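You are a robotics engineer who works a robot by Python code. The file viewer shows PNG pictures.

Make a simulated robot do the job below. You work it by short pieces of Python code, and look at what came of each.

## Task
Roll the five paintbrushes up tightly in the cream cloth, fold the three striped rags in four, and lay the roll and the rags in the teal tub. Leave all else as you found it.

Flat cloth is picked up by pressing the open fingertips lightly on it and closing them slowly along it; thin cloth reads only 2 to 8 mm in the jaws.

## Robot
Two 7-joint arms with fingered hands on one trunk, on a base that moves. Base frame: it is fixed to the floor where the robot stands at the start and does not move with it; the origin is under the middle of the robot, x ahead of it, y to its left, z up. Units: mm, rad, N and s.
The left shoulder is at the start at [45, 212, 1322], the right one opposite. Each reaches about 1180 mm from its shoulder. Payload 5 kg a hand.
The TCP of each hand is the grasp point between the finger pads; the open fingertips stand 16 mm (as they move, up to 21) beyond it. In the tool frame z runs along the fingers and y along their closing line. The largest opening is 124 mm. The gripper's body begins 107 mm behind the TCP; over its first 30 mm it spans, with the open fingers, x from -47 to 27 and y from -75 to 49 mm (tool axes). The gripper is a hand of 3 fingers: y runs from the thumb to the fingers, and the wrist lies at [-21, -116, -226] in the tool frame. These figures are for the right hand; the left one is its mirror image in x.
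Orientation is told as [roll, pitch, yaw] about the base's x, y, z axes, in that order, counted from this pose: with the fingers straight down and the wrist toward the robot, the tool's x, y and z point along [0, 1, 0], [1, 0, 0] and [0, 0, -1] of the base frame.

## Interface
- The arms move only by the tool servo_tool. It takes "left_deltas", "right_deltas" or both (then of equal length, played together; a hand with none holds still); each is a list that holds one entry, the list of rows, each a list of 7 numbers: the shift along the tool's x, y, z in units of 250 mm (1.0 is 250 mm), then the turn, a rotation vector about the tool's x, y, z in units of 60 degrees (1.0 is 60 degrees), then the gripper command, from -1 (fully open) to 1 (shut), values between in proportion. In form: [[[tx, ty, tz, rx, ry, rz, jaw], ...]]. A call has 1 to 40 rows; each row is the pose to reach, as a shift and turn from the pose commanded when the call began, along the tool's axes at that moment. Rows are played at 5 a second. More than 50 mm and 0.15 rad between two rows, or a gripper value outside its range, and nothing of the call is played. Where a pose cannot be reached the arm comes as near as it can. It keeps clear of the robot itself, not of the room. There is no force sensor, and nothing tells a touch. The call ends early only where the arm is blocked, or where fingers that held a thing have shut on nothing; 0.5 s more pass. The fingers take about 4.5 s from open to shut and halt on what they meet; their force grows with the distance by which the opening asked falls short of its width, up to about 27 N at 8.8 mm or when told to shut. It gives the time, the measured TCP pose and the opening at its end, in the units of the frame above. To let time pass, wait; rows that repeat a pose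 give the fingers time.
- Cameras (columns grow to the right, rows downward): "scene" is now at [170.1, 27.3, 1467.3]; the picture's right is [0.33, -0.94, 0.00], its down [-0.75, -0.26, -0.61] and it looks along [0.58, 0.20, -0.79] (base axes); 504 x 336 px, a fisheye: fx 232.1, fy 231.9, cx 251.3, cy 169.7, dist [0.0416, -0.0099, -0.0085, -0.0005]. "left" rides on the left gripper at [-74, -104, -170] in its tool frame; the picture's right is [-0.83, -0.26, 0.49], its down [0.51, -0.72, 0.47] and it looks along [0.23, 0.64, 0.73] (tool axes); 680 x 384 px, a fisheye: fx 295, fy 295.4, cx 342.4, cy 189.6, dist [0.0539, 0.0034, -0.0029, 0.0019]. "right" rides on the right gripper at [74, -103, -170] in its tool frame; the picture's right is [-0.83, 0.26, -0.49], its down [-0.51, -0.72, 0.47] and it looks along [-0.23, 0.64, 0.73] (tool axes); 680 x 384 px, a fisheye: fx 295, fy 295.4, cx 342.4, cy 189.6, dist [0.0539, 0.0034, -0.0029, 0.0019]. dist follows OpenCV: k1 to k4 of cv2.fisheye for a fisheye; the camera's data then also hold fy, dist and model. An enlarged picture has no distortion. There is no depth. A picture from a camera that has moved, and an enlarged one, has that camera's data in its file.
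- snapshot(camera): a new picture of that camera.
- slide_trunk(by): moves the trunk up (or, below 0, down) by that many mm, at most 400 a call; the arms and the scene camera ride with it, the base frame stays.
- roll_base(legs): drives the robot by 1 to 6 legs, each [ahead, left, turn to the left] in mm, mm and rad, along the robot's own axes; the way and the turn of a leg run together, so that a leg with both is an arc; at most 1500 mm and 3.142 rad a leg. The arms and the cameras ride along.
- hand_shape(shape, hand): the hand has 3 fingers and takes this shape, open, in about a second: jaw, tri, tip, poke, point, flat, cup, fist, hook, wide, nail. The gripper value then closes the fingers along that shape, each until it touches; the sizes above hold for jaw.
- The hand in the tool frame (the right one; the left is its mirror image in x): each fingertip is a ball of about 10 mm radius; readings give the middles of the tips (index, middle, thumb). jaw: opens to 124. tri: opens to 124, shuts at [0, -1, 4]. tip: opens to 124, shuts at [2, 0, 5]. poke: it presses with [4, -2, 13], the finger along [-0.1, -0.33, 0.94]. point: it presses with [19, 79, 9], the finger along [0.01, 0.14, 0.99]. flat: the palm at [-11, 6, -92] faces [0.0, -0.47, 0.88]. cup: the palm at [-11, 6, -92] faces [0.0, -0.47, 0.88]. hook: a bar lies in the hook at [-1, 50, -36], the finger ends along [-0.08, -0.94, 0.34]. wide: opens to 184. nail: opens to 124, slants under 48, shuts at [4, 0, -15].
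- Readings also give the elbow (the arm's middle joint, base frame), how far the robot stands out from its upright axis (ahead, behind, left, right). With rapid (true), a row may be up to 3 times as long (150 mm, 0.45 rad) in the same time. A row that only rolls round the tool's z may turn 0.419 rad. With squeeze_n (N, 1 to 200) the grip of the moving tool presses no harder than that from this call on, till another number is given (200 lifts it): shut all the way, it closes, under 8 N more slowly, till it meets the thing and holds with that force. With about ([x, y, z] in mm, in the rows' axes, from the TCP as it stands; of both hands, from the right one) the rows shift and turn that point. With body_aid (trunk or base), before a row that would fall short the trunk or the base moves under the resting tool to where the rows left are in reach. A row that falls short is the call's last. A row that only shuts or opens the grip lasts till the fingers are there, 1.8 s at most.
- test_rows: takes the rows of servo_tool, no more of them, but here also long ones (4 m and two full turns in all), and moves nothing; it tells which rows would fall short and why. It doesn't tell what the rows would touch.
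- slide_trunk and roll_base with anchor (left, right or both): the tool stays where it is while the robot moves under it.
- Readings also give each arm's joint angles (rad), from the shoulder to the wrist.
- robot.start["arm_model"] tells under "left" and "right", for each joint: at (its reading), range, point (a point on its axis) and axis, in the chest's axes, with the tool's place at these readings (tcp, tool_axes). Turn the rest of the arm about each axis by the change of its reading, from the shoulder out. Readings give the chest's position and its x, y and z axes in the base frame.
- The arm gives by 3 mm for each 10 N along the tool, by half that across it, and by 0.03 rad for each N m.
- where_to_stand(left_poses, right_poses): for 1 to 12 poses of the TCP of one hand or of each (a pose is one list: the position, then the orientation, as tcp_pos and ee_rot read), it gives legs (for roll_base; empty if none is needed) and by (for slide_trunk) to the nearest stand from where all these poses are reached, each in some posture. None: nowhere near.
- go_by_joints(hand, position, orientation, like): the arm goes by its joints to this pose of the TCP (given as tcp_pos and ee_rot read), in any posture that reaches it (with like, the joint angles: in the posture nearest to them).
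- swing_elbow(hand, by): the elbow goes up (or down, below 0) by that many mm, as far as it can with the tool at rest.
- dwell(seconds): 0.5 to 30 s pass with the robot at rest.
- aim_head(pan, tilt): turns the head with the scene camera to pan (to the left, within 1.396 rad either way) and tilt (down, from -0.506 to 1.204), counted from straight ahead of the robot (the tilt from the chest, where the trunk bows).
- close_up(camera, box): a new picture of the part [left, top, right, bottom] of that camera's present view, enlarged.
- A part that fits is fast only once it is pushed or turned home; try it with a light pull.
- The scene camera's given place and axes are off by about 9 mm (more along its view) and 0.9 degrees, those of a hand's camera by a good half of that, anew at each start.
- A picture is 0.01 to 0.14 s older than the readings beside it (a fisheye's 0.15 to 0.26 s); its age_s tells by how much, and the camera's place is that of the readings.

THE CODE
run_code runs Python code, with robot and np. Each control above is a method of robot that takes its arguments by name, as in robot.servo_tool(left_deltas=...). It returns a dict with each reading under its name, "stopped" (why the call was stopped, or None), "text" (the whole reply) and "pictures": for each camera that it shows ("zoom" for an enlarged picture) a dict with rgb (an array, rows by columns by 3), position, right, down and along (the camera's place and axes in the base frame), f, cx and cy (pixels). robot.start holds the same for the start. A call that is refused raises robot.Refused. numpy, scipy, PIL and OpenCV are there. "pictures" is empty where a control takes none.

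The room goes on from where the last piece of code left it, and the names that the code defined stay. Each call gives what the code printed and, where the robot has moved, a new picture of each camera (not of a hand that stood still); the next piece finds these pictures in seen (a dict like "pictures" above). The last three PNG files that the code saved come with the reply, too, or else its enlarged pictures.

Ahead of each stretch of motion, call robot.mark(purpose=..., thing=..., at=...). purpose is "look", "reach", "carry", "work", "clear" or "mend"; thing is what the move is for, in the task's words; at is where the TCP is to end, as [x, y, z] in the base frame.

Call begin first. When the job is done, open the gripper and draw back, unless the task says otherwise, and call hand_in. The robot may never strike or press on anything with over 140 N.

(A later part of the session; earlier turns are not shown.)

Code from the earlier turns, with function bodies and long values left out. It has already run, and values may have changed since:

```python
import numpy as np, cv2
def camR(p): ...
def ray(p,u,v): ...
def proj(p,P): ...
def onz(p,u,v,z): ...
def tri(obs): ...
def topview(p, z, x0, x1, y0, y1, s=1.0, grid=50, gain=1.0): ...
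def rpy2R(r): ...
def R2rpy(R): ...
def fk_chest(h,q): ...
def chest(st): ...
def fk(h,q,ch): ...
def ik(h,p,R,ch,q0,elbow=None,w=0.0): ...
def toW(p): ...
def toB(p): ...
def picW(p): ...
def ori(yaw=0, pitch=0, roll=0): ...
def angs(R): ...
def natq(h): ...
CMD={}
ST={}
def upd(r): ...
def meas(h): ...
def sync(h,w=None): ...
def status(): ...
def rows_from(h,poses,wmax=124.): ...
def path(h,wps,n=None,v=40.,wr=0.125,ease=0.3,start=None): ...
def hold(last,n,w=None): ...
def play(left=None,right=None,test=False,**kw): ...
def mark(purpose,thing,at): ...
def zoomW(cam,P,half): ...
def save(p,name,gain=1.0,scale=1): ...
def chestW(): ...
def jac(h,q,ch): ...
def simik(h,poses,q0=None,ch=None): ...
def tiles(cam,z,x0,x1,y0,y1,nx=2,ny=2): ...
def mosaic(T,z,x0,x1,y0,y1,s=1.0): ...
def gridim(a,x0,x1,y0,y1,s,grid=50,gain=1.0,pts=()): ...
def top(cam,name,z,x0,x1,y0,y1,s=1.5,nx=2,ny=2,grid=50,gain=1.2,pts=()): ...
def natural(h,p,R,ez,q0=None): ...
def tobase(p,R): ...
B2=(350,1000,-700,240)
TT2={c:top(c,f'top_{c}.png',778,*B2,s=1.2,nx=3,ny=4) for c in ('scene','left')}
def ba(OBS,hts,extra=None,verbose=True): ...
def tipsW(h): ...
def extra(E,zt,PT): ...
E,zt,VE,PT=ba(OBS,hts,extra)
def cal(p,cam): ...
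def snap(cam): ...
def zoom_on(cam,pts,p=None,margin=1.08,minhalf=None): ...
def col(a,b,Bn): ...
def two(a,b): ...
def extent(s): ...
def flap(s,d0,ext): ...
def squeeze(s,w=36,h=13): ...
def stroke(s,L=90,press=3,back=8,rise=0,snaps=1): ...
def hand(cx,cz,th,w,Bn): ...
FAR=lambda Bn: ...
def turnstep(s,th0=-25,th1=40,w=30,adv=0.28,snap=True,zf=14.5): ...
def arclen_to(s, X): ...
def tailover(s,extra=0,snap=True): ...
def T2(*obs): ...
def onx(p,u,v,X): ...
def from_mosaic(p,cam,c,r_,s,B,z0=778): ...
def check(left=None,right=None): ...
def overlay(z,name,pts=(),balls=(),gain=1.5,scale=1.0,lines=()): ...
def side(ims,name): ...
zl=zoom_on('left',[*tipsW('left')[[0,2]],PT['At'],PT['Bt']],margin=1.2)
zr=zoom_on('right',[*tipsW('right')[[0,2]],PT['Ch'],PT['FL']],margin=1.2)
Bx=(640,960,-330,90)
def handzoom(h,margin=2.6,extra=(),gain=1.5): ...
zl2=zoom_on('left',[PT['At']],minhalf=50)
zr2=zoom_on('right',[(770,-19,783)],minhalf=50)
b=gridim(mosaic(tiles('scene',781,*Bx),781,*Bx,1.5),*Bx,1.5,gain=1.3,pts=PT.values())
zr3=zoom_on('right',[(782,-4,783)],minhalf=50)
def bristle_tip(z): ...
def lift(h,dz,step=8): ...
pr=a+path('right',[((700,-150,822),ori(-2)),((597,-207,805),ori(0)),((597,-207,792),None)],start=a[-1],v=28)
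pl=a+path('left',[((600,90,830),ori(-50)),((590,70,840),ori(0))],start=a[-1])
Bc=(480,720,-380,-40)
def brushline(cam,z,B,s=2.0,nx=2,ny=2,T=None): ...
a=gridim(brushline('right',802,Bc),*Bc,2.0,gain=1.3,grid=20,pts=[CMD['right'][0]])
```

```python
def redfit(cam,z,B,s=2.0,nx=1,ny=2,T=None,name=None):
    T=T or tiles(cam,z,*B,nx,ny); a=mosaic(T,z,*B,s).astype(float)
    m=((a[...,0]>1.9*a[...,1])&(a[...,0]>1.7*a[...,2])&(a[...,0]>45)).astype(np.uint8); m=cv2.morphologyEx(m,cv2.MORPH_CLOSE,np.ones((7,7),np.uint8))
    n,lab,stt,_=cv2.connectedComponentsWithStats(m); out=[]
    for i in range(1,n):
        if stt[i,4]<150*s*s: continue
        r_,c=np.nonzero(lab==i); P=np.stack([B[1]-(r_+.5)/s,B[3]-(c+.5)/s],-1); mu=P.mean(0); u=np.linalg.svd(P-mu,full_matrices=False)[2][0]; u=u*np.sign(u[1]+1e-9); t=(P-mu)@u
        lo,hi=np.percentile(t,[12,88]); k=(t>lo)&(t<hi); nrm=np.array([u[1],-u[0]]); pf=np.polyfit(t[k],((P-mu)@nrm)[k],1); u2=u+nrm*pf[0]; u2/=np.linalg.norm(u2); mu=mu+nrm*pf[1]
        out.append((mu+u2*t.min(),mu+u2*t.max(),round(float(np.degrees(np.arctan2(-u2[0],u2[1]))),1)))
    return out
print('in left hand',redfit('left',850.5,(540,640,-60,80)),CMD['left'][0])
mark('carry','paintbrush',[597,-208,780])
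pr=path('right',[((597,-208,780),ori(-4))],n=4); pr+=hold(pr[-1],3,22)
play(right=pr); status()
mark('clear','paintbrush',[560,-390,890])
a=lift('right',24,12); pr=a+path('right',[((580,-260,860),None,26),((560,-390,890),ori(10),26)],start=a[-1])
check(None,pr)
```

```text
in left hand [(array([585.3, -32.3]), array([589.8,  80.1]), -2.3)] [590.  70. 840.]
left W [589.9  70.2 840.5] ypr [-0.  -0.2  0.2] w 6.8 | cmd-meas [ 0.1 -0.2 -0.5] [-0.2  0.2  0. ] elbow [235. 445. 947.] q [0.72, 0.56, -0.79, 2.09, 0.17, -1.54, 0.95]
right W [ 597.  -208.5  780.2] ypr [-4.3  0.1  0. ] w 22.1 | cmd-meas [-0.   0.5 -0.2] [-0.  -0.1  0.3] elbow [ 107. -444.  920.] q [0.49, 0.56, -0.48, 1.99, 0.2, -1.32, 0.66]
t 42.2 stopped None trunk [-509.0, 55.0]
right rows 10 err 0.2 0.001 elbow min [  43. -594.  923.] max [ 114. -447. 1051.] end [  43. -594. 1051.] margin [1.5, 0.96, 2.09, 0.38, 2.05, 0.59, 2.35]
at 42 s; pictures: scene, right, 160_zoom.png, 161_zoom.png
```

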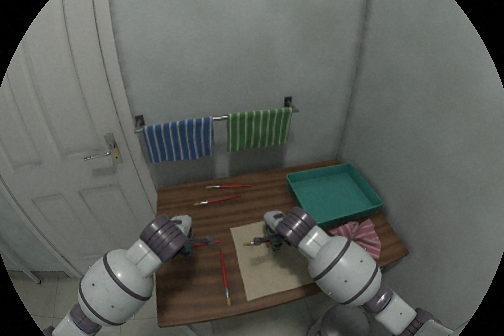

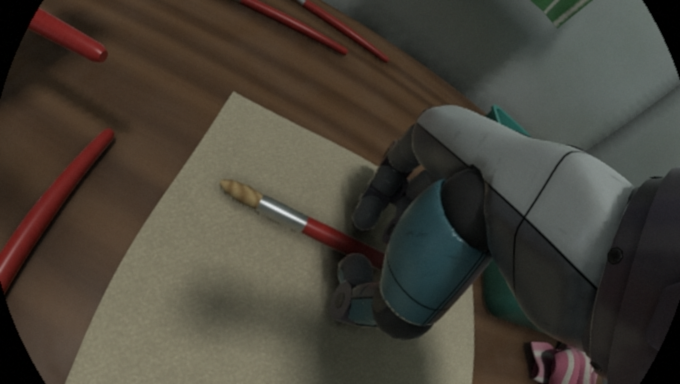

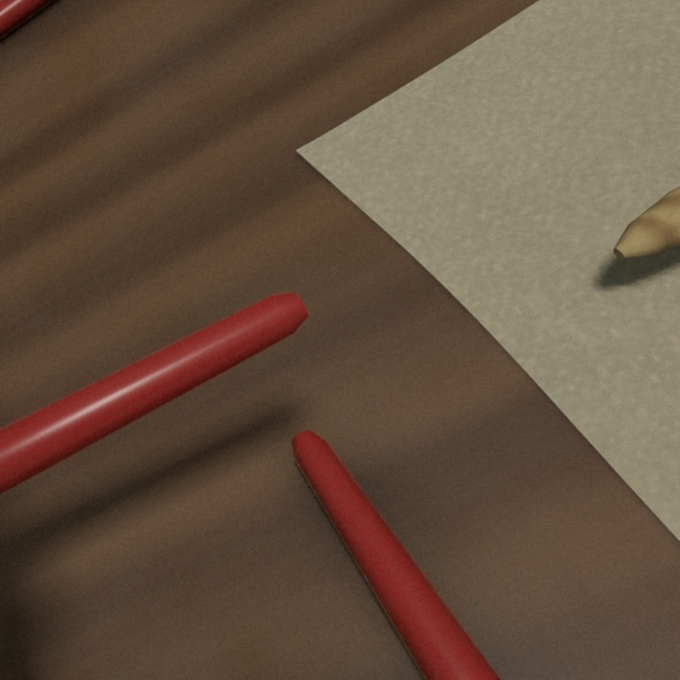

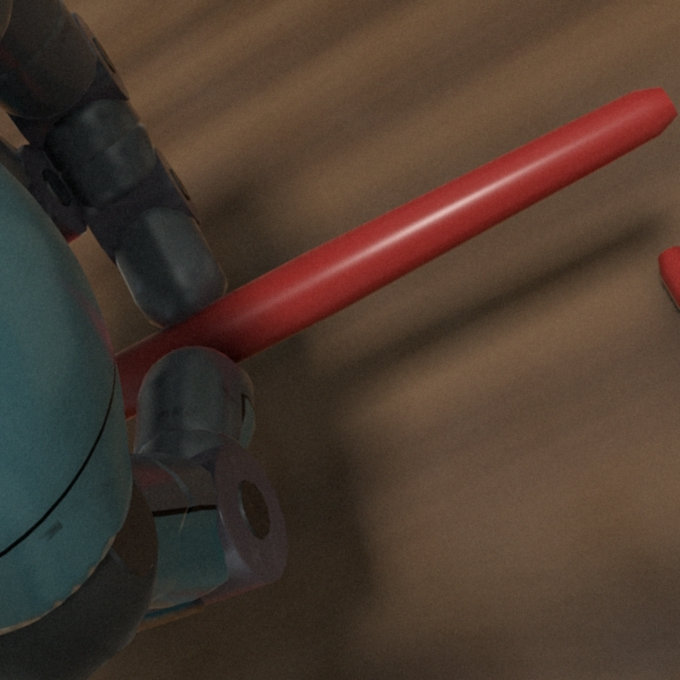

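```python
a=lift('right',24,12)
for tgt,R in [((600,-430,850),ori(-15)),((640,-440,880),ori(-15)),((540,-420,830),ori(-15)),((540,-420,830),ori(-25)),((540,-420,830),ori(-10,0,-15)),((540,-420,830),ori(0,-15)),((680,-440,880),ori(0))]:
    print(tgt,angs(R)); check(None,a+path('right',[(tgt,R,26)],start=a[-1]))
check(path('left',[((585,-207,800),ori(2))]))
```

```text
(600, -430, 850) [-15.   0.   0.]
right rows 10 err 0.2 0.0 elbow min [  66. -548.  923.] max [ 114. -447.  997.] end [  66. -548.  997.] margin [1.56, 0.96, 2.09, 0.48, 2.39, 0.65, 2.35]
(640, -440, 880) [-15.   0.   0.]
right rows 11 err 0.2 0.0 elbow min [ 107. -543.  923.] max [ 114. -447. 1000.] end [ 107. -543. 1000.] margin [1.65, 0.96, 2.09, 0.49, 2.35, 0.65, 2.35]
(540, -420, 830) [-15.   0.   0.]
right rows 10 err 0.2 0.0 elbow min [   8. -560.  923.] max [ 114. -447. 1006.] end [   8. -560. 1006.] margin [1.39, 0.96, 2.09, 0.43, 2.42, 0.65, 2.3]
(540, -420, 830) [-25.   0.   0.]
right rows 10 err 0.2 0.0 elbow min [  14. -536.  923.] max [ 114. -447.  980.] end [  14. -536.  980.] margin [1.4, 0.96, 2.09, 0.42, 2.54, 0.64, 2.17]
(540, -420, 830) [-10.   0. -15.]
right rows 10 err 0.2 0.0 elbow min [  40. -563.  923.] max [ 114. -447. 1010.] end [  40. -563. 1010.] margin [1.49, 0.96, 2.09, 0.41, 2.61, 0.62, 2.35]
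(540, -420, 830) [  0. -15.   0.]
right rows 10 err 0.2 0.0 elbow min [ -46. -591.  923.] max [ 114. -447. 1052.] end [ -46. -591. 1052.] margin [1.18, 0.96, 2.09, 0.41, 2.47, 0.65, 2.35]
(680, -440, 880) [0. 0. 0.]
right rows 11 err 0.2 0.0 elbow min [ 111. -553.  923.] max [ 139. -447. 1022.] end [ 139. -553. 1022.] margin [1.65, 0.96, 2.09, 0.49, 2.14, 0.65, 2.35]
left rows 10 err 0.2 0.0 elbow min [239. 201. 913.] max [290. 435. 943.] end [290. 201. 916.] margin [1.88, 0.45, 1.53, 0.43, 2.71, 0.38, 1.9]
at 42 s; pictures: none, as the robot has not moved
```

```python
a=lift('right',24,12); pr=a+path('right',[((605,-290,862),None,26),((620,-435,870),ori(-18),26)],start=a[-1])
pl=hold(CMD['left'],5)+path('left',[((586,-150,822),ori(2.3)),((584,-204,797),None)],v=32)
check(pl,pr); mark('carry','paintbrush',[584,-204,797]); play(pl,pr); status()
Bc=(520,700,-345,-65)
T=tiles('left',788,*Bc,1,2); side([gridim(mosaic(T,788.5,*Bc,2.4),*Bc,2.4,gain=1.3,grid=20),overlay(zoom_on('right',[(590,-100,790),(590,-310,790)],margin=1.3),None)],'a.png')
print(redfit('left',788.5,Bc,T=T)); print(redfit('left',807.5,Bc,T=T))
```

```text
left rows 17 err 0.1 0.0 elbow min [235. 204. 915.] max [290. 445. 947.] end [289. 204. 915.] margin [1.87, 0.45, 1.53, 0.42, 2.69, 0.34, 1.89]
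right rows 11 err 0.2 0.0 elbow min [  89. -540.  923.] max [ 117. -447.  992.] end [  89. -540.  992.] margin [1.63, 0.96, 2.09, 0.45, 2.4, 0.62, 2.35]
left W [ 584.3 -204.3  797.4] ypr [ 2.2 -0.4  0.2] w 6.8 | cmd-meas [-0.3  0.3 -0.4] [-0.2  0.4  0.1] elbow [290. 204. 916.] q [0.84, 0.05, -1.04, 1.69, -0.12, -1.62, 1.11]
right W [ 619.2 -435.1  870. ] ypr [-17.9   0.2   0.2] w 25.3 | cmd-meas [0.8 0.1 0. ] [-0.2 -0.2 -0.1] elbow [  89. -539.  991.] q [0.47, 0.79, -0.17, 1.94, 0.46, -1.34, 0.64]
t 46.0 stopped None trunk [-509.0, 55.0]
[(array([ 591.8, -309.6]), array([ 594.5, -181.1]), -1.2)]
[(array([ 580.1, -306.6]), array([ 582.6, -192.1]), -1.3)]
at 46 s; pictures: scene, right, left, a.png
```

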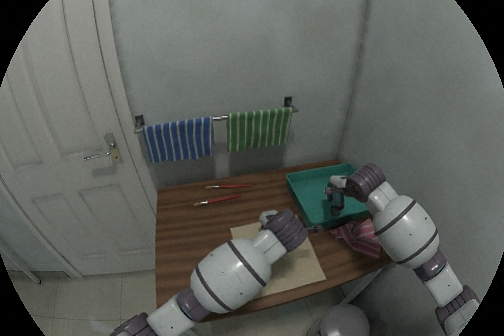

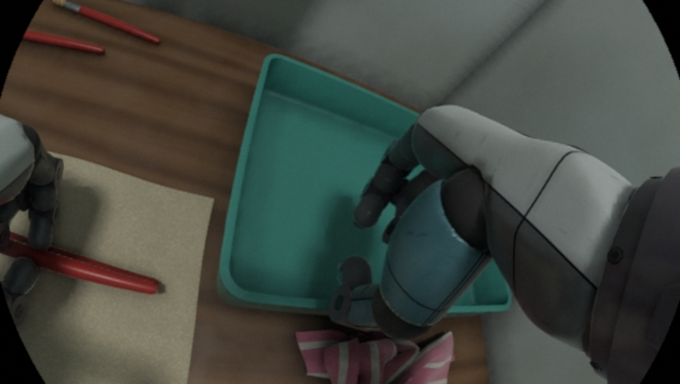

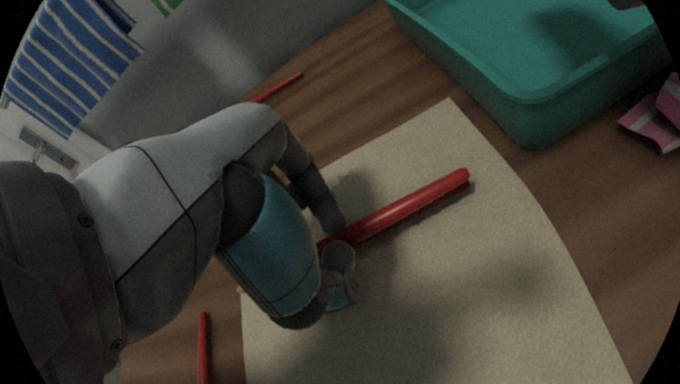

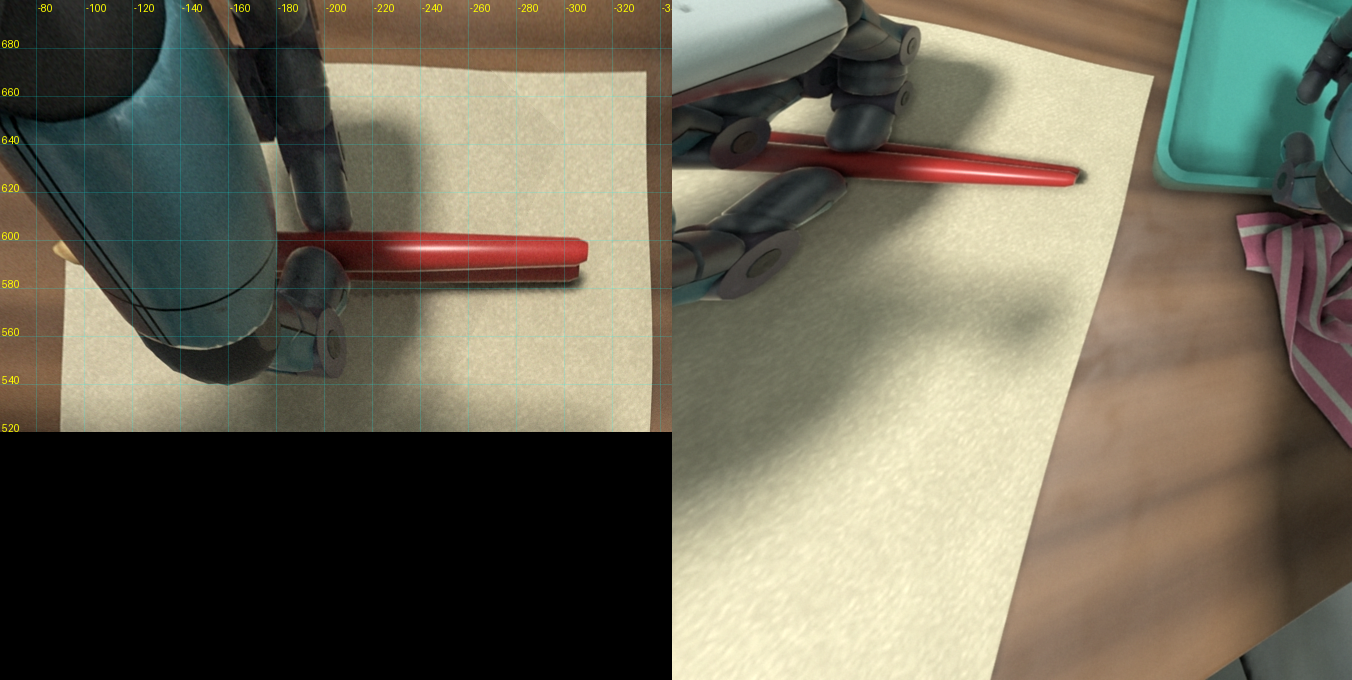

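```python
mark('carry','paintbrush',[576,-203,792])
pl=path('left',[((576,-203,792),ori(2.5))],n=3); pl+=hold(pl[-1],2,22); play(pl)
mark('reach','paintbrush',[820,-49,812])
a=lift('left',20,10); pl=a+path('left',[((680,-130,850),None,25),((817,-49,812),ori(2.4),25)],start=a[-1])
pr=hold(CMD['right'],7)+path('right',[((540,-230,875),ori(35),25),((494,-23,812),ori(88.3),25)])
check(pl,pr); play(pl,pr); status()
print('D',redfit('left',786,(780,860,-170,70)),CMD['left'][0]); print('B',redfit('right',786,(370,610,-60,20),nx=2,ny=1),CMD['right'][0])
T=tiles('right',788,*Bc,1,2); gridim(mosaic(T,788.5,*Bc,2.4),*Bc,2.4,gain=1.3,grid=20).save('a.png')
```

```text
left rows 13 err 0.2 0.0 elbow min [287. 204. 913.] max [375. 265. 985.] end [375. 264. 985.] margin [1.92, 0.45, 1.52, 0.78, 2.71, 0.34, 1.89]
right rows 27 err 0.2 0.001 elbow min [  73. -559.  964.] max [ 209. -454. 1011.] end [ 209. -454.  964.] margin [1.59, 0.99, 1.75, 0.37, 1.71, 0.66, 2.31]
left W [816.8 -49.4 813.5] ypr [ 2.2 -0.1  0.1] w 24.8 | cmd-meas [ 0.2  0.4 -1.5] [-0.1  0.1  0.2] elbow [374. 263. 984.] q [1.04, 0.17, -0.81, 1.35, 0.14, -1.32, 0.84]
right W [494.2 -22.6 811.6] ypr [88.   0.2  0. ] w 25.3 | cmd-meas [-0.2 -0.4  0.4] [ 0.2 -0.   0.3] elbow [ 209. -454.  964.] q [0.78, 0.59, -0.82, 1.96, 1.15, -1.29, -0.69]
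t 53.7 stopped None trunk [-509.0, 55.0]
D [(array([ 830.5, -147.3]), array([823.7, -14.5]), 2.9)] [817. -49. 812.]
B [(array([450.7, -16.3]), array([501.3, -17.4]), -91.2)] [494. -23. 812.]
at 54 s; pictures: scene, right, left, a.png
```

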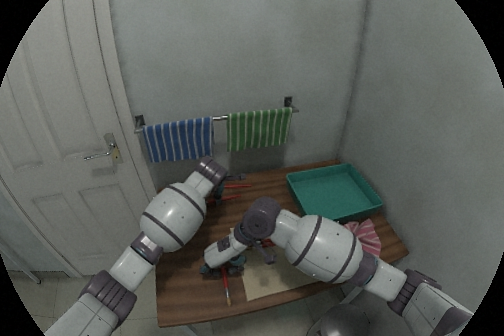

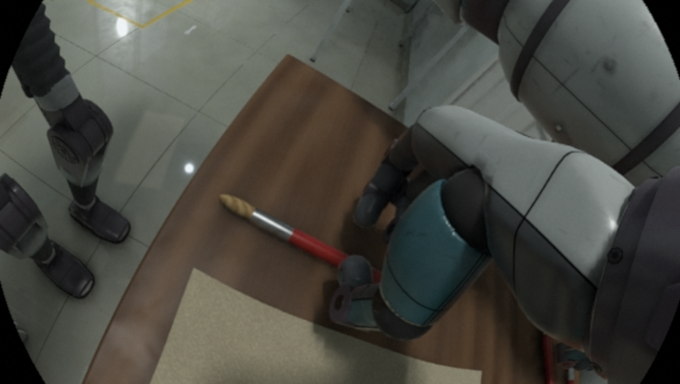

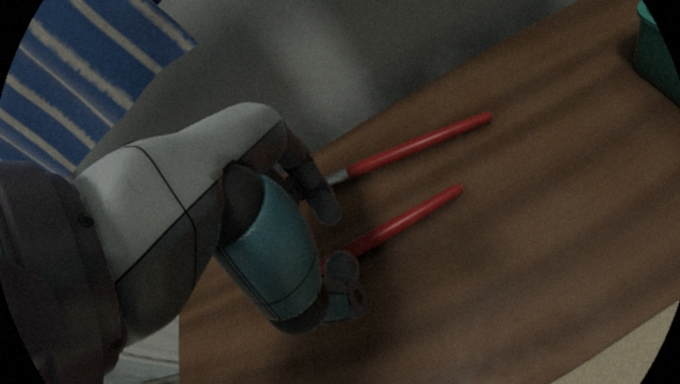

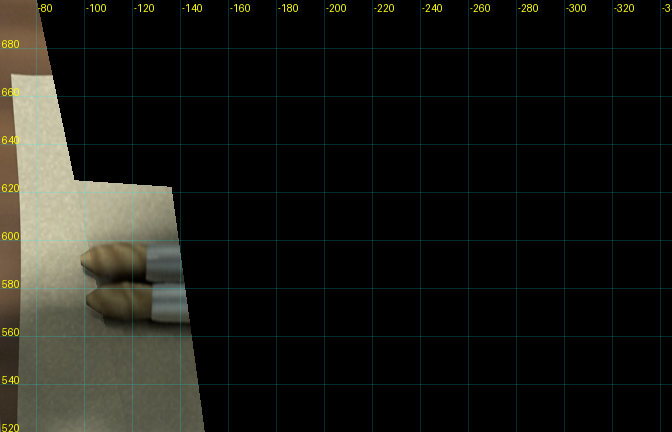

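```python
pl=path('left',[((825,-46,797),ori(2.7)),((825,-46,774.5),None)],n=7)
pr=path('right',[((493,-17.5,797),ori(88.5)),((493,-17.5,775),None)],n=7)
play(pl,pr); status()
play(hold(CMD['left'],2,0),hold(CMD['right'],2,0),squeeze_n=5); print(ST['left_grip_width'],ST['right_grip_width'])
if min(ST['left_grip_width'],ST['right_grip_width'])>4:
    mark('carry','paintbrush',[566,-206,799])
    a=lift('right',24); pr=a+path('right',[((520,-110,835),ori(50)),((563,-200,822),ori(5)),((566,-206,799),ori(0))],start=a[-1])
    a=lift('left',24); pl=a+path('left',[((740,20,835),ori(0))],start=a[-1],v=20)
    check(pl,pr); play(pl,pr); status()
    T=tiles('right',788,*Bc,1,2); side([gridim(mosaic(T,788.5,*Bc,2.4),*Bc,2.4,gain=1.3,grid=20),gridim(mosaic(T,809,*Bc,2.4),*Bc,2.4,gain=1.3,grid=20)],'a.png')
```

```text
left W [825.1 -46.1 776. ] ypr [ 2.7 -0.1  0.1] w 24.8 | cmd-meas [-0.1  0.1 -1.5] [-0.1  0.1  0. ] elbow [372. 257. 981.] q [1.04, 0.16, -0.83, 1.26, 0.13, -1.24, 0.85]
right W [493.1 -16.7 776.8] ypr [88.5 -0.1  0. ] w 25.9 | cmd-meas [-0.1 -0.8 -1.8] [-0.1  0.   0. ] elbow [ 201. -447.  955.] q [0.75, 0.57, -0.84, 1.9, 1.13, -1.24, -0.74]
t 55.6 stopped None trunk [-509.0, 55.0]
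6.8 8.1
left rows 11 err 0.1 0.0 elbow min [326. 258. 963.] max [376. 354. 985.] end [326. 354. 963.] margin [1.92, 0.57, 1.74, 0.83, 2.66, 0.59, 2.15]
right rows 20 err 0.2 0.001 elbow min [  82. -499.  919.] max [ 207. -448.  969.] end [  82. -451.  919.] margin [1.58, 0.98, 1.73, 0.38, 1.72, 0.66, 2.28]
left W [740.3  19.5 835.8] ypr [-0.3 -0.1  0.2] w 4.6 | cmd-meas [-0.3  0.5 -0.8] [-0.2  0.1  0.3] elbow [326. 353. 963.] q [0.92, 0.36, -0.78, 1.68, 0.2, -1.42, 0.82]
right W [ 565.6 -205.8  798.9] ypr [-0.3  0.3 -0. ] w 5.8 | cmd-meas [ 0.4 -0.2  0.1] [-0.  -0.3  0.3] elbow [  81. -444.  916.] q [0.42, 0.56, -0.42, 2.08, 0.24, -1.34, 0.57]
t 61.9 stopped None trunk [-509.0, 55.0]
at 62 s; pictures: scene, right, left, a.png
```

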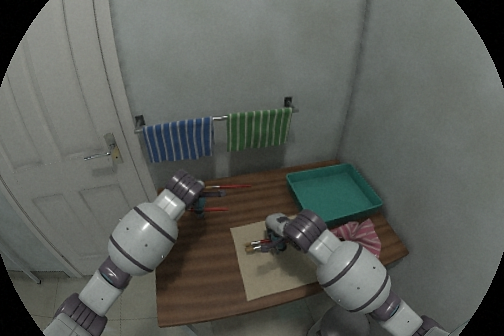

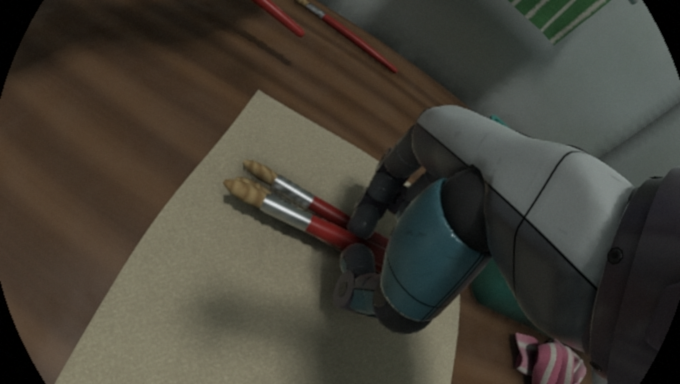

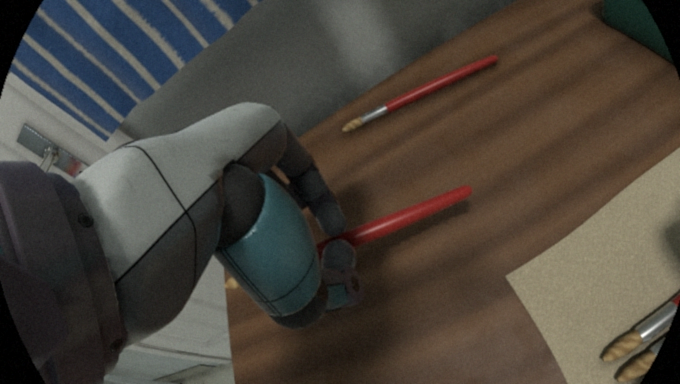

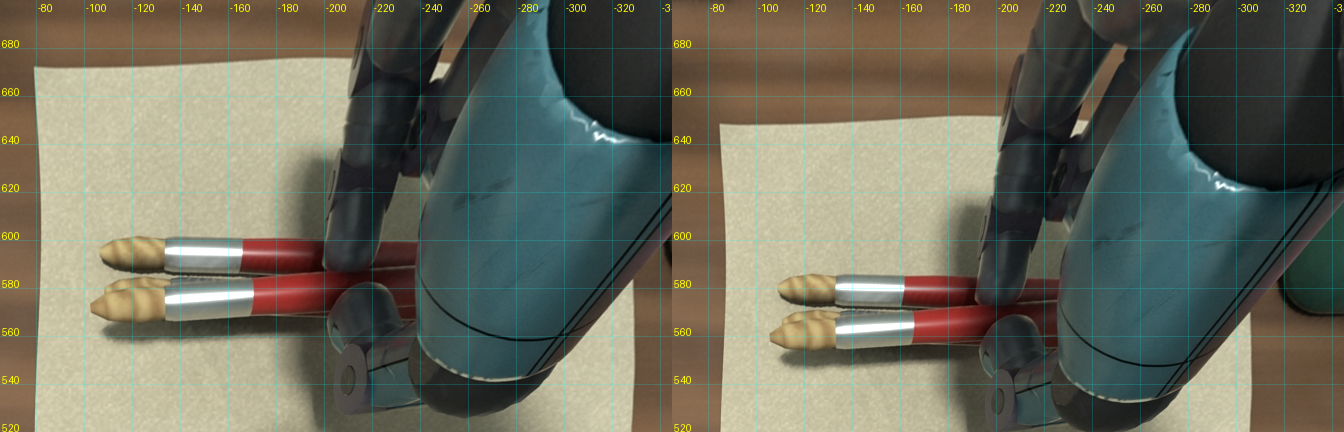

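```python
ih=redfit('left',846.3,(700,780,-110,20)); print('in left hand',ih,CMD['left'][0])
pr=path('right',[((565,-207,793.5),ori(-4.2))],n=3); pr+=hold(pr[-1],2,22); play(right=pr)
yawD=-ih[0][2]-1.0
a=lift('right',20,10); pr=a+path('right',[((590,-290,862),None,26),((620,-435,870),ori(-18),26)],start=a[-1])
pl=hold(CMD['left'],5)+path('left',[((620,-150,828),ori(yawD)),((583,-203,803),None)],v=32)
check(pl,pr); mark('carry','paintbrush',[583,-203,803]); play(pl,pr); status()
T=tiles('left',788,*Bc,1,2); side([gridim(mosaic(T,788.5,*Bc,2.4),*Bc,2.4,gain=1.3,grid=20),gridim(mosaic(T,813.5,*Bc,2.4),*Bc,2.4,gain=1.3,grid=20)],'a.png')
```

```text
in left hand [(array([722.6, -77.9]), array([737.3,  20.7]), -8.5)] [740.  20. 835.]
left rows 17 err 0.1 0.0 elbow min [285. 191. 914.] max [325. 353. 963.] end [285. 191. 914.] margin [1.97, 0.42, 1.54, 0.77, 2.66, 0.32, 1.84]
right rows 11 err 0.2 0.0 elbow min [  80. -518.  910.] max [  95. -435.  971.] end [  89. -518.  971.] margin [1.57, 0.94, 2.16, 0.4, 2.43, 0.58, 2.38]
left W [ 582.3 -203.9  804. ] ypr [ 7.3 -0.2  0. ] w 4.8 | cmd-meas [ 0.7  0.9 -1. ] [-0.   0.2  0.2] elbow [285. 191. 913.] q [0.82, 0.02, -1.03, 1.68, -0.16, -1.68, 1.16]
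right W [ 619.4 -434.8  870.1] ypr [-18.1   0.1   0.1] w 25.6 | cmd-meas [ 0.6 -0.2 -0.1] [-0.1 -0.1  0.1] elbow [  90. -514.  968.] q [0.46, 0.71, -0.1, 1.94, 0.43, -1.38, 0.57]
t 67.7 stopped None trunk [-509.0, 55.0]
at 68 s; pictures: scene, right, left, a.png
```

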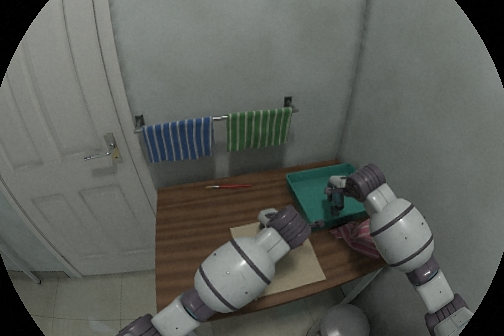

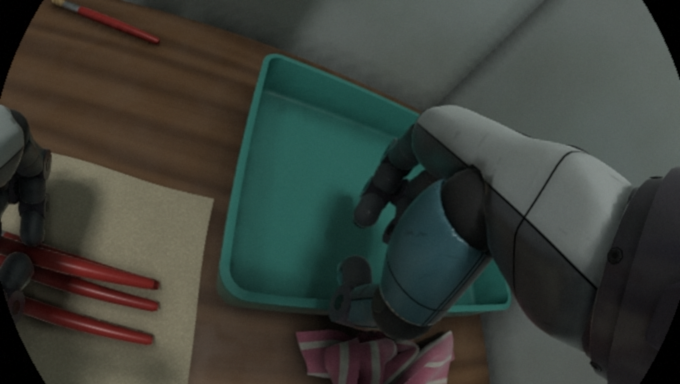

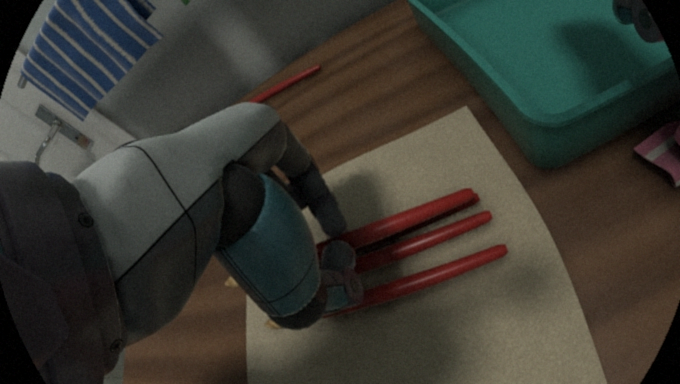

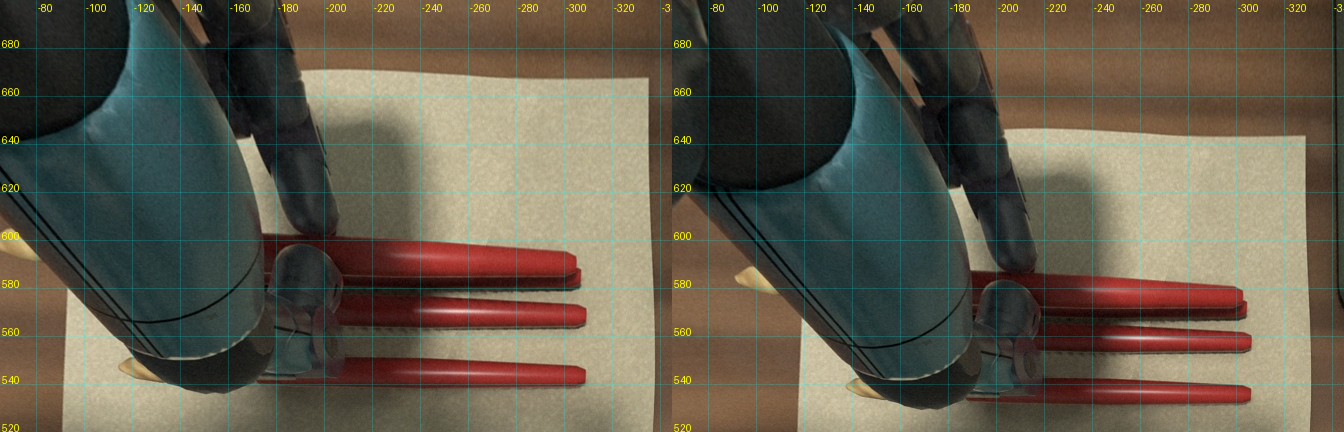

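```python
pl=path('left',[((582.5,-206,791.5),ori(9.0))],n=4); pl+=hold(pl[-1],2,21); play(pl)
mark('reach','paintbrush',[903,-105,800])
a=lift('left',22,11); pl=a+path('left',[((760,-140,825),ori(-5,-3),25),((903,-104,800),ori(-9.6,-3),25)],start=a[-1])
check(pl); play(pl); status()
print('E',redfit('left',786,(860,940,-230,10)),CMD['left'][0])
T=tiles('right',788,*Bc,1,2); side([gridim(mosaic(T,790,*Bc,2.4),*Bc,2.4,gain=1.3,grid=20),gridim(mosaic(tiles('scene',790,*Bc,1,1),790,*Bc,2.4),*Bc,2.4,gain=1.3,grid=20)],'a.png')
```

```text
left rows 14 err 0.2 0.0 elbow min [286. 185. 914.] max [ 424.  237. 1040.] end [ 424.  200. 1040.] margin [1.76, 0.41, 1.54, 0.83, 2.59, 0.29, 1.82]
left W [ 902.5 -104.6  801.5] ypr [-9.5 -3.1 -0.2] w 23.8 | cmd-meas [ 0.5  0.6 -1.5] [ 0.2  0.1 -0.1] elbow [ 423.  200. 1039.] q [1.21, 0.05, -0.87, 0.95, 0.28, -1.0, 0.63]
right W [ 619.5 -434.9  870.2] ypr [-18.1   0.1   0.1] w 25.6 | cmd-meas [ 0.5 -0.1 -0.2] [-0.1 -0.1  0.1] elbow [  90. -514.  967.] q [0.46, 0.71, -0.1, 1.94, 0.43, -1.38, 0.57]
t 73.1 stopped None trunk [-509.0, 55.0]
E [(array([ 880.3, -203.3]), array([ 897.9, -104.6]), -10.1)] [ 903. -104.  800.]
at 73 s; pictures: scene, left, a.png
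```

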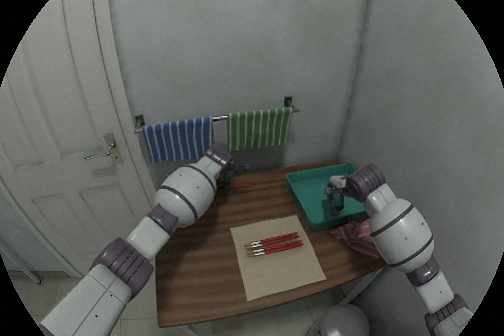

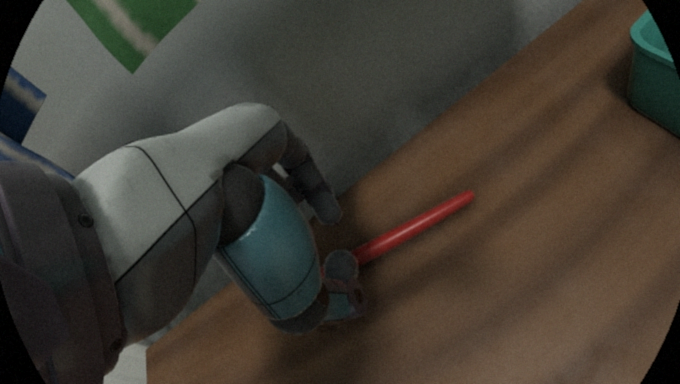

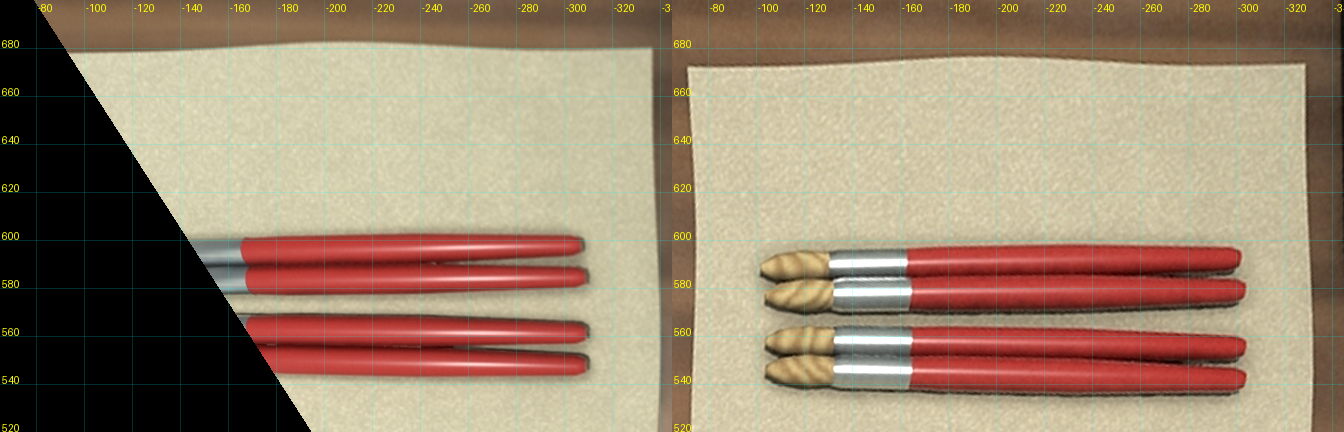

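```python
pl=path('left',[((898.7,-104,792),ori(-10.1,-1)),((898.7,-104,775),ori(-10.1,0))],n=6); play(pl); status()
play(hold(CMD['left'],2,0),squeeze_n=5); print(ST['left_grip_width'])
if ST['left_grip_width']>4:
    mark('carry','paintbrush',[585,-205,803])
    a=lift('left',20,7); pl=a+path('left',[((780,-140,812),ori(-4)),((620,-198,822),ori(3)),((585,-205,803),ori(3))],start=a[-1],v=34)
    play(pl); status()
    T=tiles('left',788,*Bc,1,2); side([gridim(mosaic(T,788.5,*Bc,2.4),*Bc,2.4,gain=1.3,grid=20),gridim(mosaic(T,813.5,*Bc,2.4),*Bc,2.4,gain=1.3,grid=20)],'a.png')
```

```text
left W [ 898.4 -104.3  776.4] ypr [-10.2  -0.1   0. ] w 24.3 | cmd-meas [ 0.3  0.3 -1.4] [0.  0.1 0.1] elbow [ 425.  188. 1042.] q [1.21, 0.02, -0.87, 0.87, 0.31, -0.98, 0.58]
right W [ 619.2 -434.9  870. ] ypr [-18.1   0.1   0.1] w 25.6 | cmd-meas [ 0.8 -0.1  0. ] [-0.1 -0.1  0.1] elbow [  90. -514.  967.] q [0.46, 0.71, -0.1, 1.94, 0.43, -1.38, 0.57]
t 75.4 stopped None trunk [-509.0, 55.0]
6.8
left W [ 584.8 -204.4  802.8] ypr [ 3.  -0.2 -0.2] w 6.8 | cmd-meas [ 0.2 -0.6  0.2] [0.2 0.2 0. ] elbow [292. 204. 918.] q [0.84, 0.05, -1.04, 1.69, -0.11, -1.64, 1.12]
right W [ 619.5 -434.9  870.2] ypr [-18.1   0.1   0.1] w 25.6 | cmd-meas [ 0.5 -0.1 -0.2] [-0.1 -0.1  0.1] elbow [  90. -514.  968.] q [0.46, 0.71, -0.1, 1.94, 0.43, -1.38, 0.57]
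t 81.2 stopped None trunk [-509.0, 55.0]
at 81 s; pictures: scene, left, a.png
```

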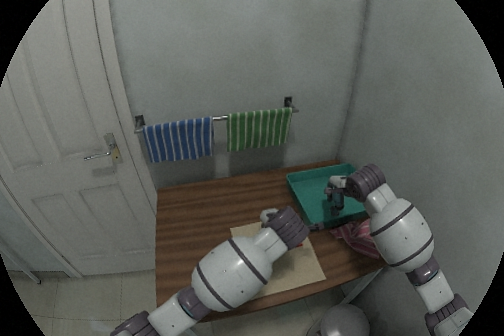

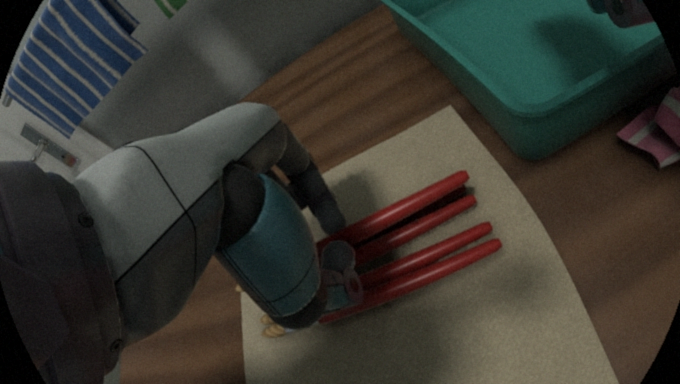

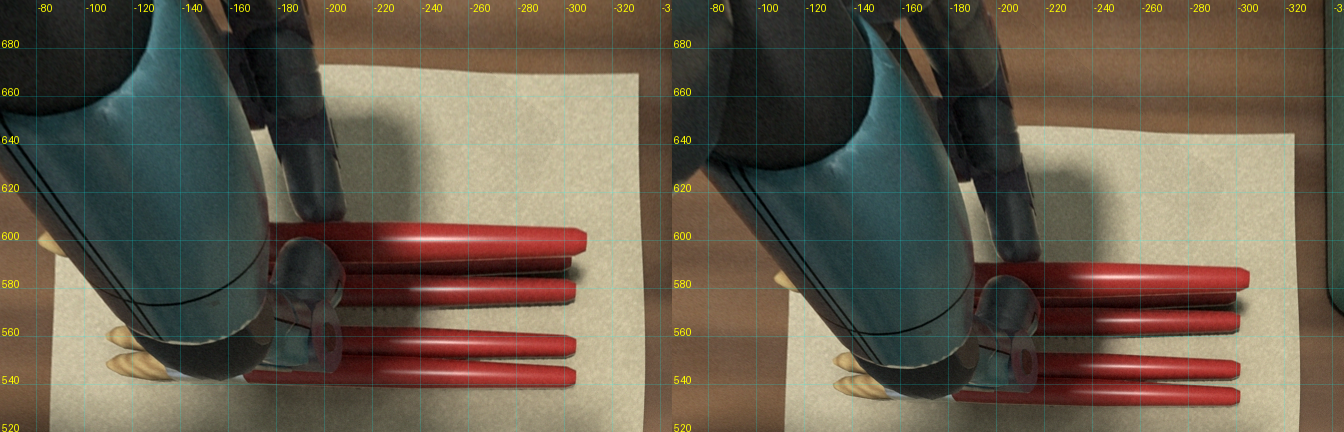

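```python
pl=path('left',[((585.5,-203.5,791),ori(3.7))],n=4); pl+=hold(pl[-1],2,19); play(pl); status()
mark('reach','cream cloth',[672,-100,835])
a=lift('left',22,11); pl=a+path('left',[((640,-140,838),None,40),((672,-98,835),ori(0),50)],start=a[-1])
play(pl)
Bc2=(520,700,-350,-60)
side([gridim(mosaic(tiles('right',790,*Bc2,1,2),790,*Bc2,2.2),*Bc2,2.2,gain=1.3,grid=20),overlay(zoom_on('right',[(600,-300,790),(540,-300,790),(570,-260,790)],margin=1.6),None)],'a.png')
```

```text
left W [ 585.5 -203.1  791.4] ypr [ 3.5 -0.2 -0.2] w 18.8 | cmd-meas [ 0.  -0.4 -0.4] [0.2 0.2 0.2] elbow [288. 205. 915.] q [0.83, 0.05, -1.04, 1.68, -0.12, -1.62, 1.13]
right W [ 619.4 -434.8  870. ] ypr [-18.1   0.1   0.1] w 25.6 | cmd-meas [ 0.6 -0.2  0. ] [-0.1 -0.1  0.1] elbow [  89. -514.  968.] q [0.46, 0.71, -0.1, 1.94, 0.43, -1.38, 0.57]
t 83.7 stopped None trunk [-509.0, 55.0]
at 86 s; pictures: scene, left, a.png
```

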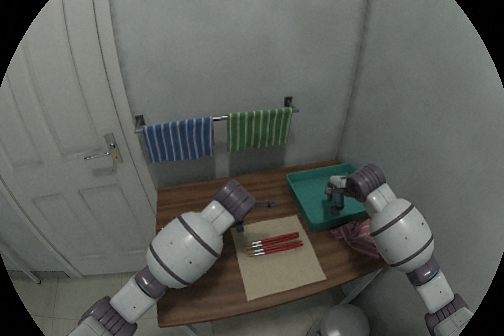

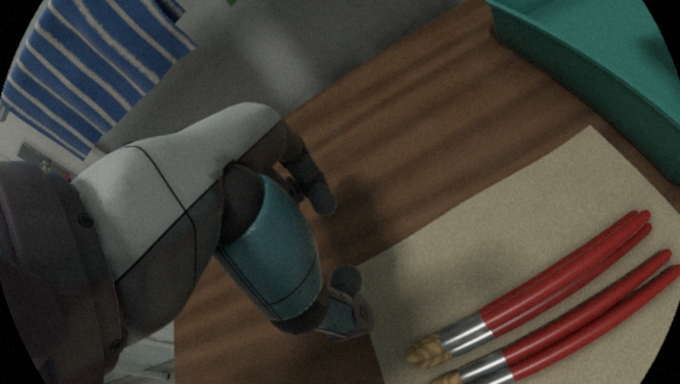

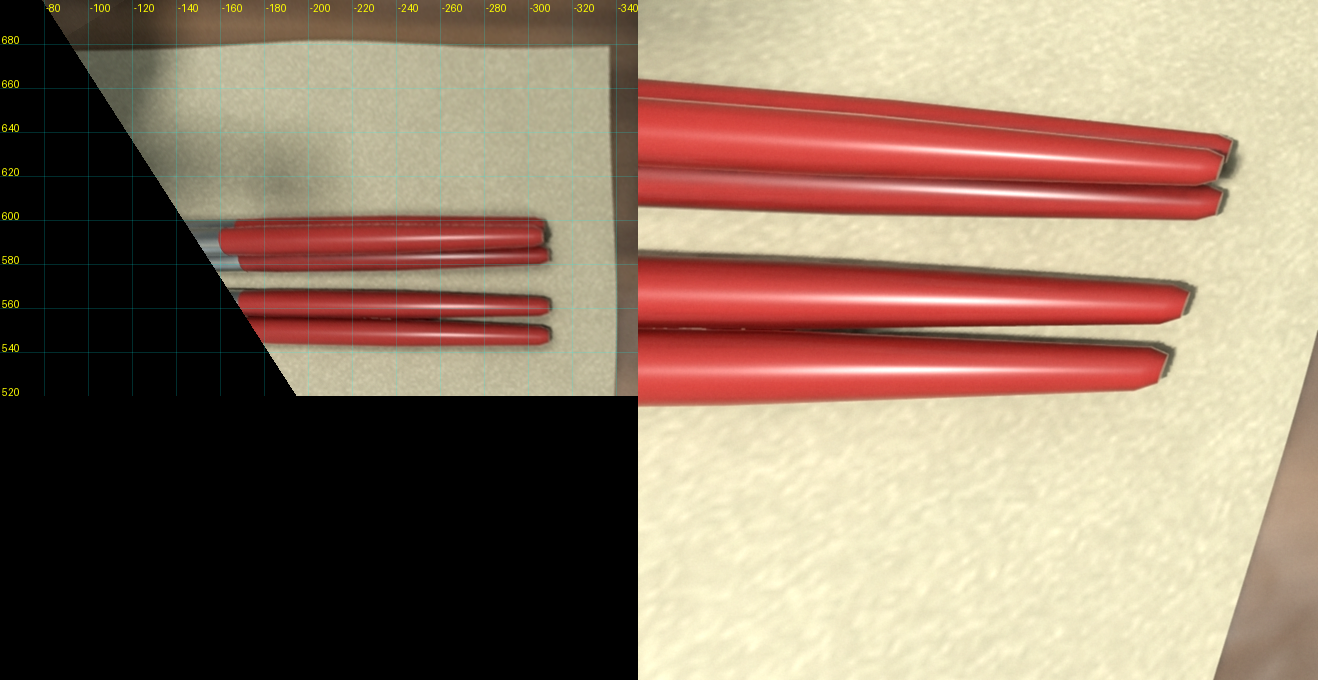

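```python
def mk(Bn,N,**kw):
    s=Sim(Bn,N,np.array([87,99.6,121,133.6,93.3]),by=np.array([0,0,0,0,10.8]),**kw); s.run(0.1); return s
def pinch_move(s,T,x,z,balls=True):
    Bn=s.B; s.run(T,pin=col(x,z,Bn),fing=two(col(x-11.5,z,Bn),col(x+11.5,z,Bn)) if balls else None)
def v2(s,gap,back):
    Bn=s.B; s.run(0.1,pin=col(12,14,Bn)); s.run(0.1,pin=col(25,35,Bn)); s.run(0.15,pin=col(60,62,Bn)); s.run(0.15,pin=col(105,64,Bn))
    # the cloth hangs from between the balls
    s.run(0.15,pin=col(125,55,Bn)); p=s.pin; s.setf(two(p+[-11,9],p+[12,9]))
    def mvv(T,x,z): s.run(T,pin=col(x,z,Bn),fing=two(col(x-11,z+9,Bn),col(x+12,z+9,Bn)))
    mvv(0.3,150,40)
    for k in range(5):
        hi=extent(s)[1]; mvv(0.14,hi+gap-(4-k)*2,40-7*(k+1))
    s.snap(); x=s.pin[:,0]-back; mvv(0.4,x,5); s.snap()
    f=s.x[:,s.N+5:].copy(); f[:,:,1]+=60; s.run(0.3,fing=f); s.setf(FAR(Bn)); s.run(0.3); s.snap()
Bn=12
back=np.array([8,18,28]*4,float); kb=np.array([.3]*3+[2]*3+[.3]*3+[2]*3); mu=np.array([.9]*6+[.45]*6)
for N in (15,):
    s=mk(Bn,N,kb=kb,mu_c=mu,mu_t=0.7); v2(s,26,back); sV=copy.deepcopy(s); tailover(s,8)
    s.draw('sim.png',[f'b{a:.0f} kb{b} mu{c}' for a,b,c in zip(back,kb,mu)],w=140)
```

```text
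at 86 s; pictures: sim.png
```

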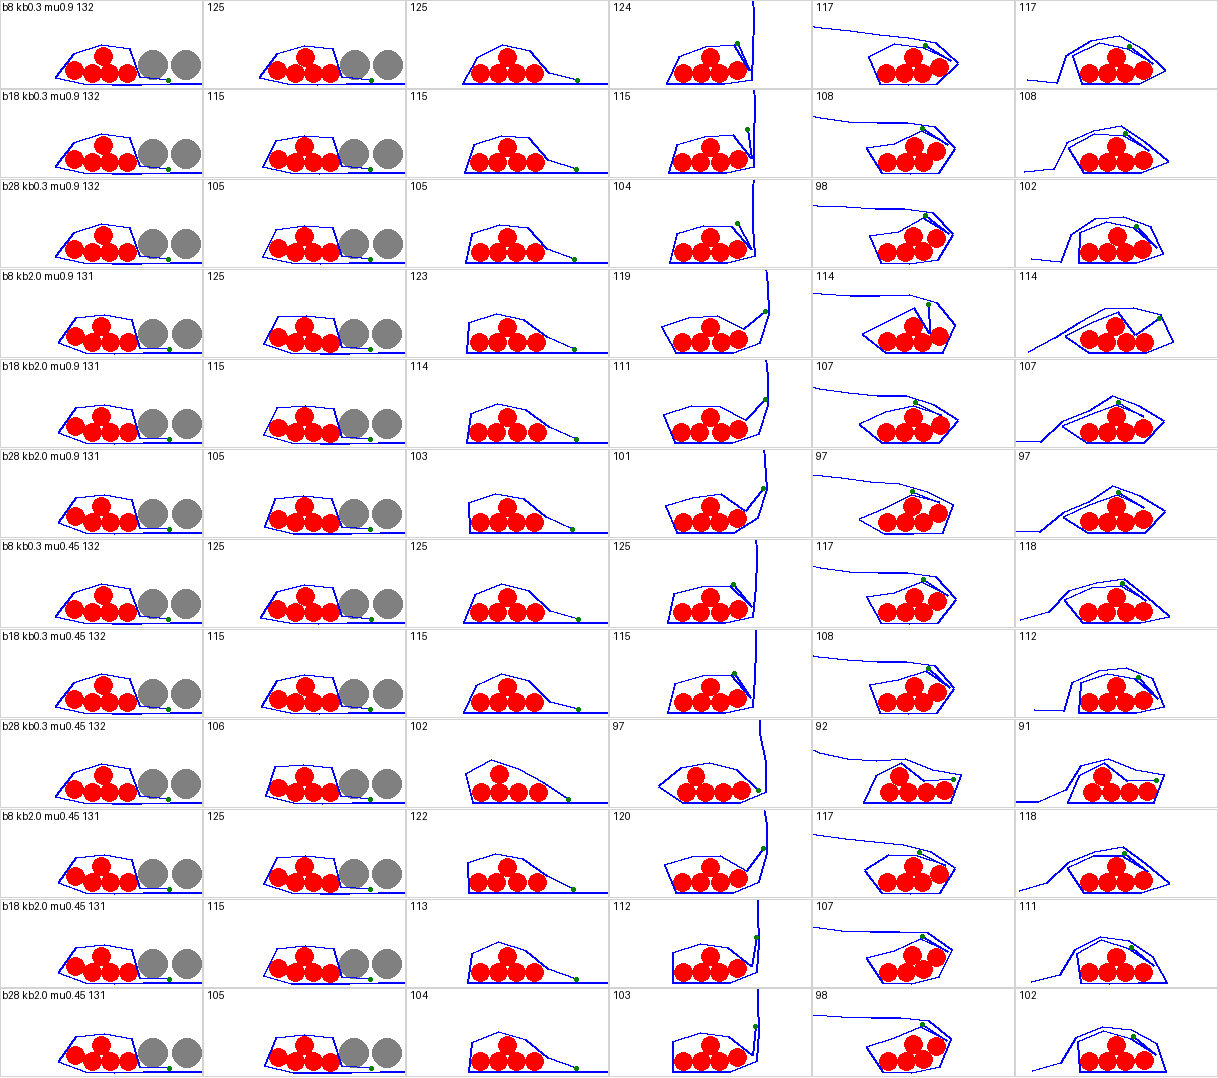

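```python
def shortflap(s,xe,ze=30):
    Bn=s.B; s.pi=0; s.run(0.1,pin=col(12,14,Bn)); s.run(0.1,pin=col(25,35,Bn)); s.run(0.15,pin=col(55,58,Bn)); s.run(0.15,pin=col(95,60,Bn)); s.run(0.2,pin=col(xe-8,48,Bn)); s.run(0.2,pin=col(xe,ze,Bn)); s.run(0.3); s.snap()
def longflap(s,xe,ang=25,snaps=True):
    # the near edge is carried over; xe is where it ends on the table
    Bn=s.B; s.pi=s.N-1; s.pin=None; L=280-143.; px=143.
    for a in np.radians([20,45,70,90]): s.run(0.12,pin=col(px+L*0.99*np.cos(a),L*0.99*np.sin(a),Bn))
    a=np.radians(180-ang); top=np.array([108.,27.]); Lf=108-xe  # straight length wanted beyond the top
    for k,f in enumerate(np.linspace(0,1,7)[1:]):
        aa=np.pi/2+(a-np.pi/2)*f; o=np.array([px,5.])*(1-f)+top*f; LL=(L-5)*(1-f)+Lf*f
        s.run(0.15,pin=col(o[0]+LL*np.cos(aa),o[1]+LL*np.sin(aa),Bn))
        if k in(3,5): s.snap()
    for aa in np.radians([170,185,196]): s.run(0.12,pin=col(top[0]+Lf*np.cos(aa)+(4 if aa>3.3 else 0),np.maximum(top[1]+Lf*np.sin(aa),8),Bn))
    s.snap(); s.run(0.3); s.snap()
xe=np.array([5,-8,-20]*4,float)
s=mk(Bn,15,kb=kb,mu_c=mu,mu_t=0.7); shortflap(s,135); longflap(s,xe)
s.draw('sim.png',[f'x{a:.0f} kb{b} mu{c}' for a,b,c in zip(xe,kb,mu)],w=150)
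```

```text
at 86 s; pictures: sim.png
```

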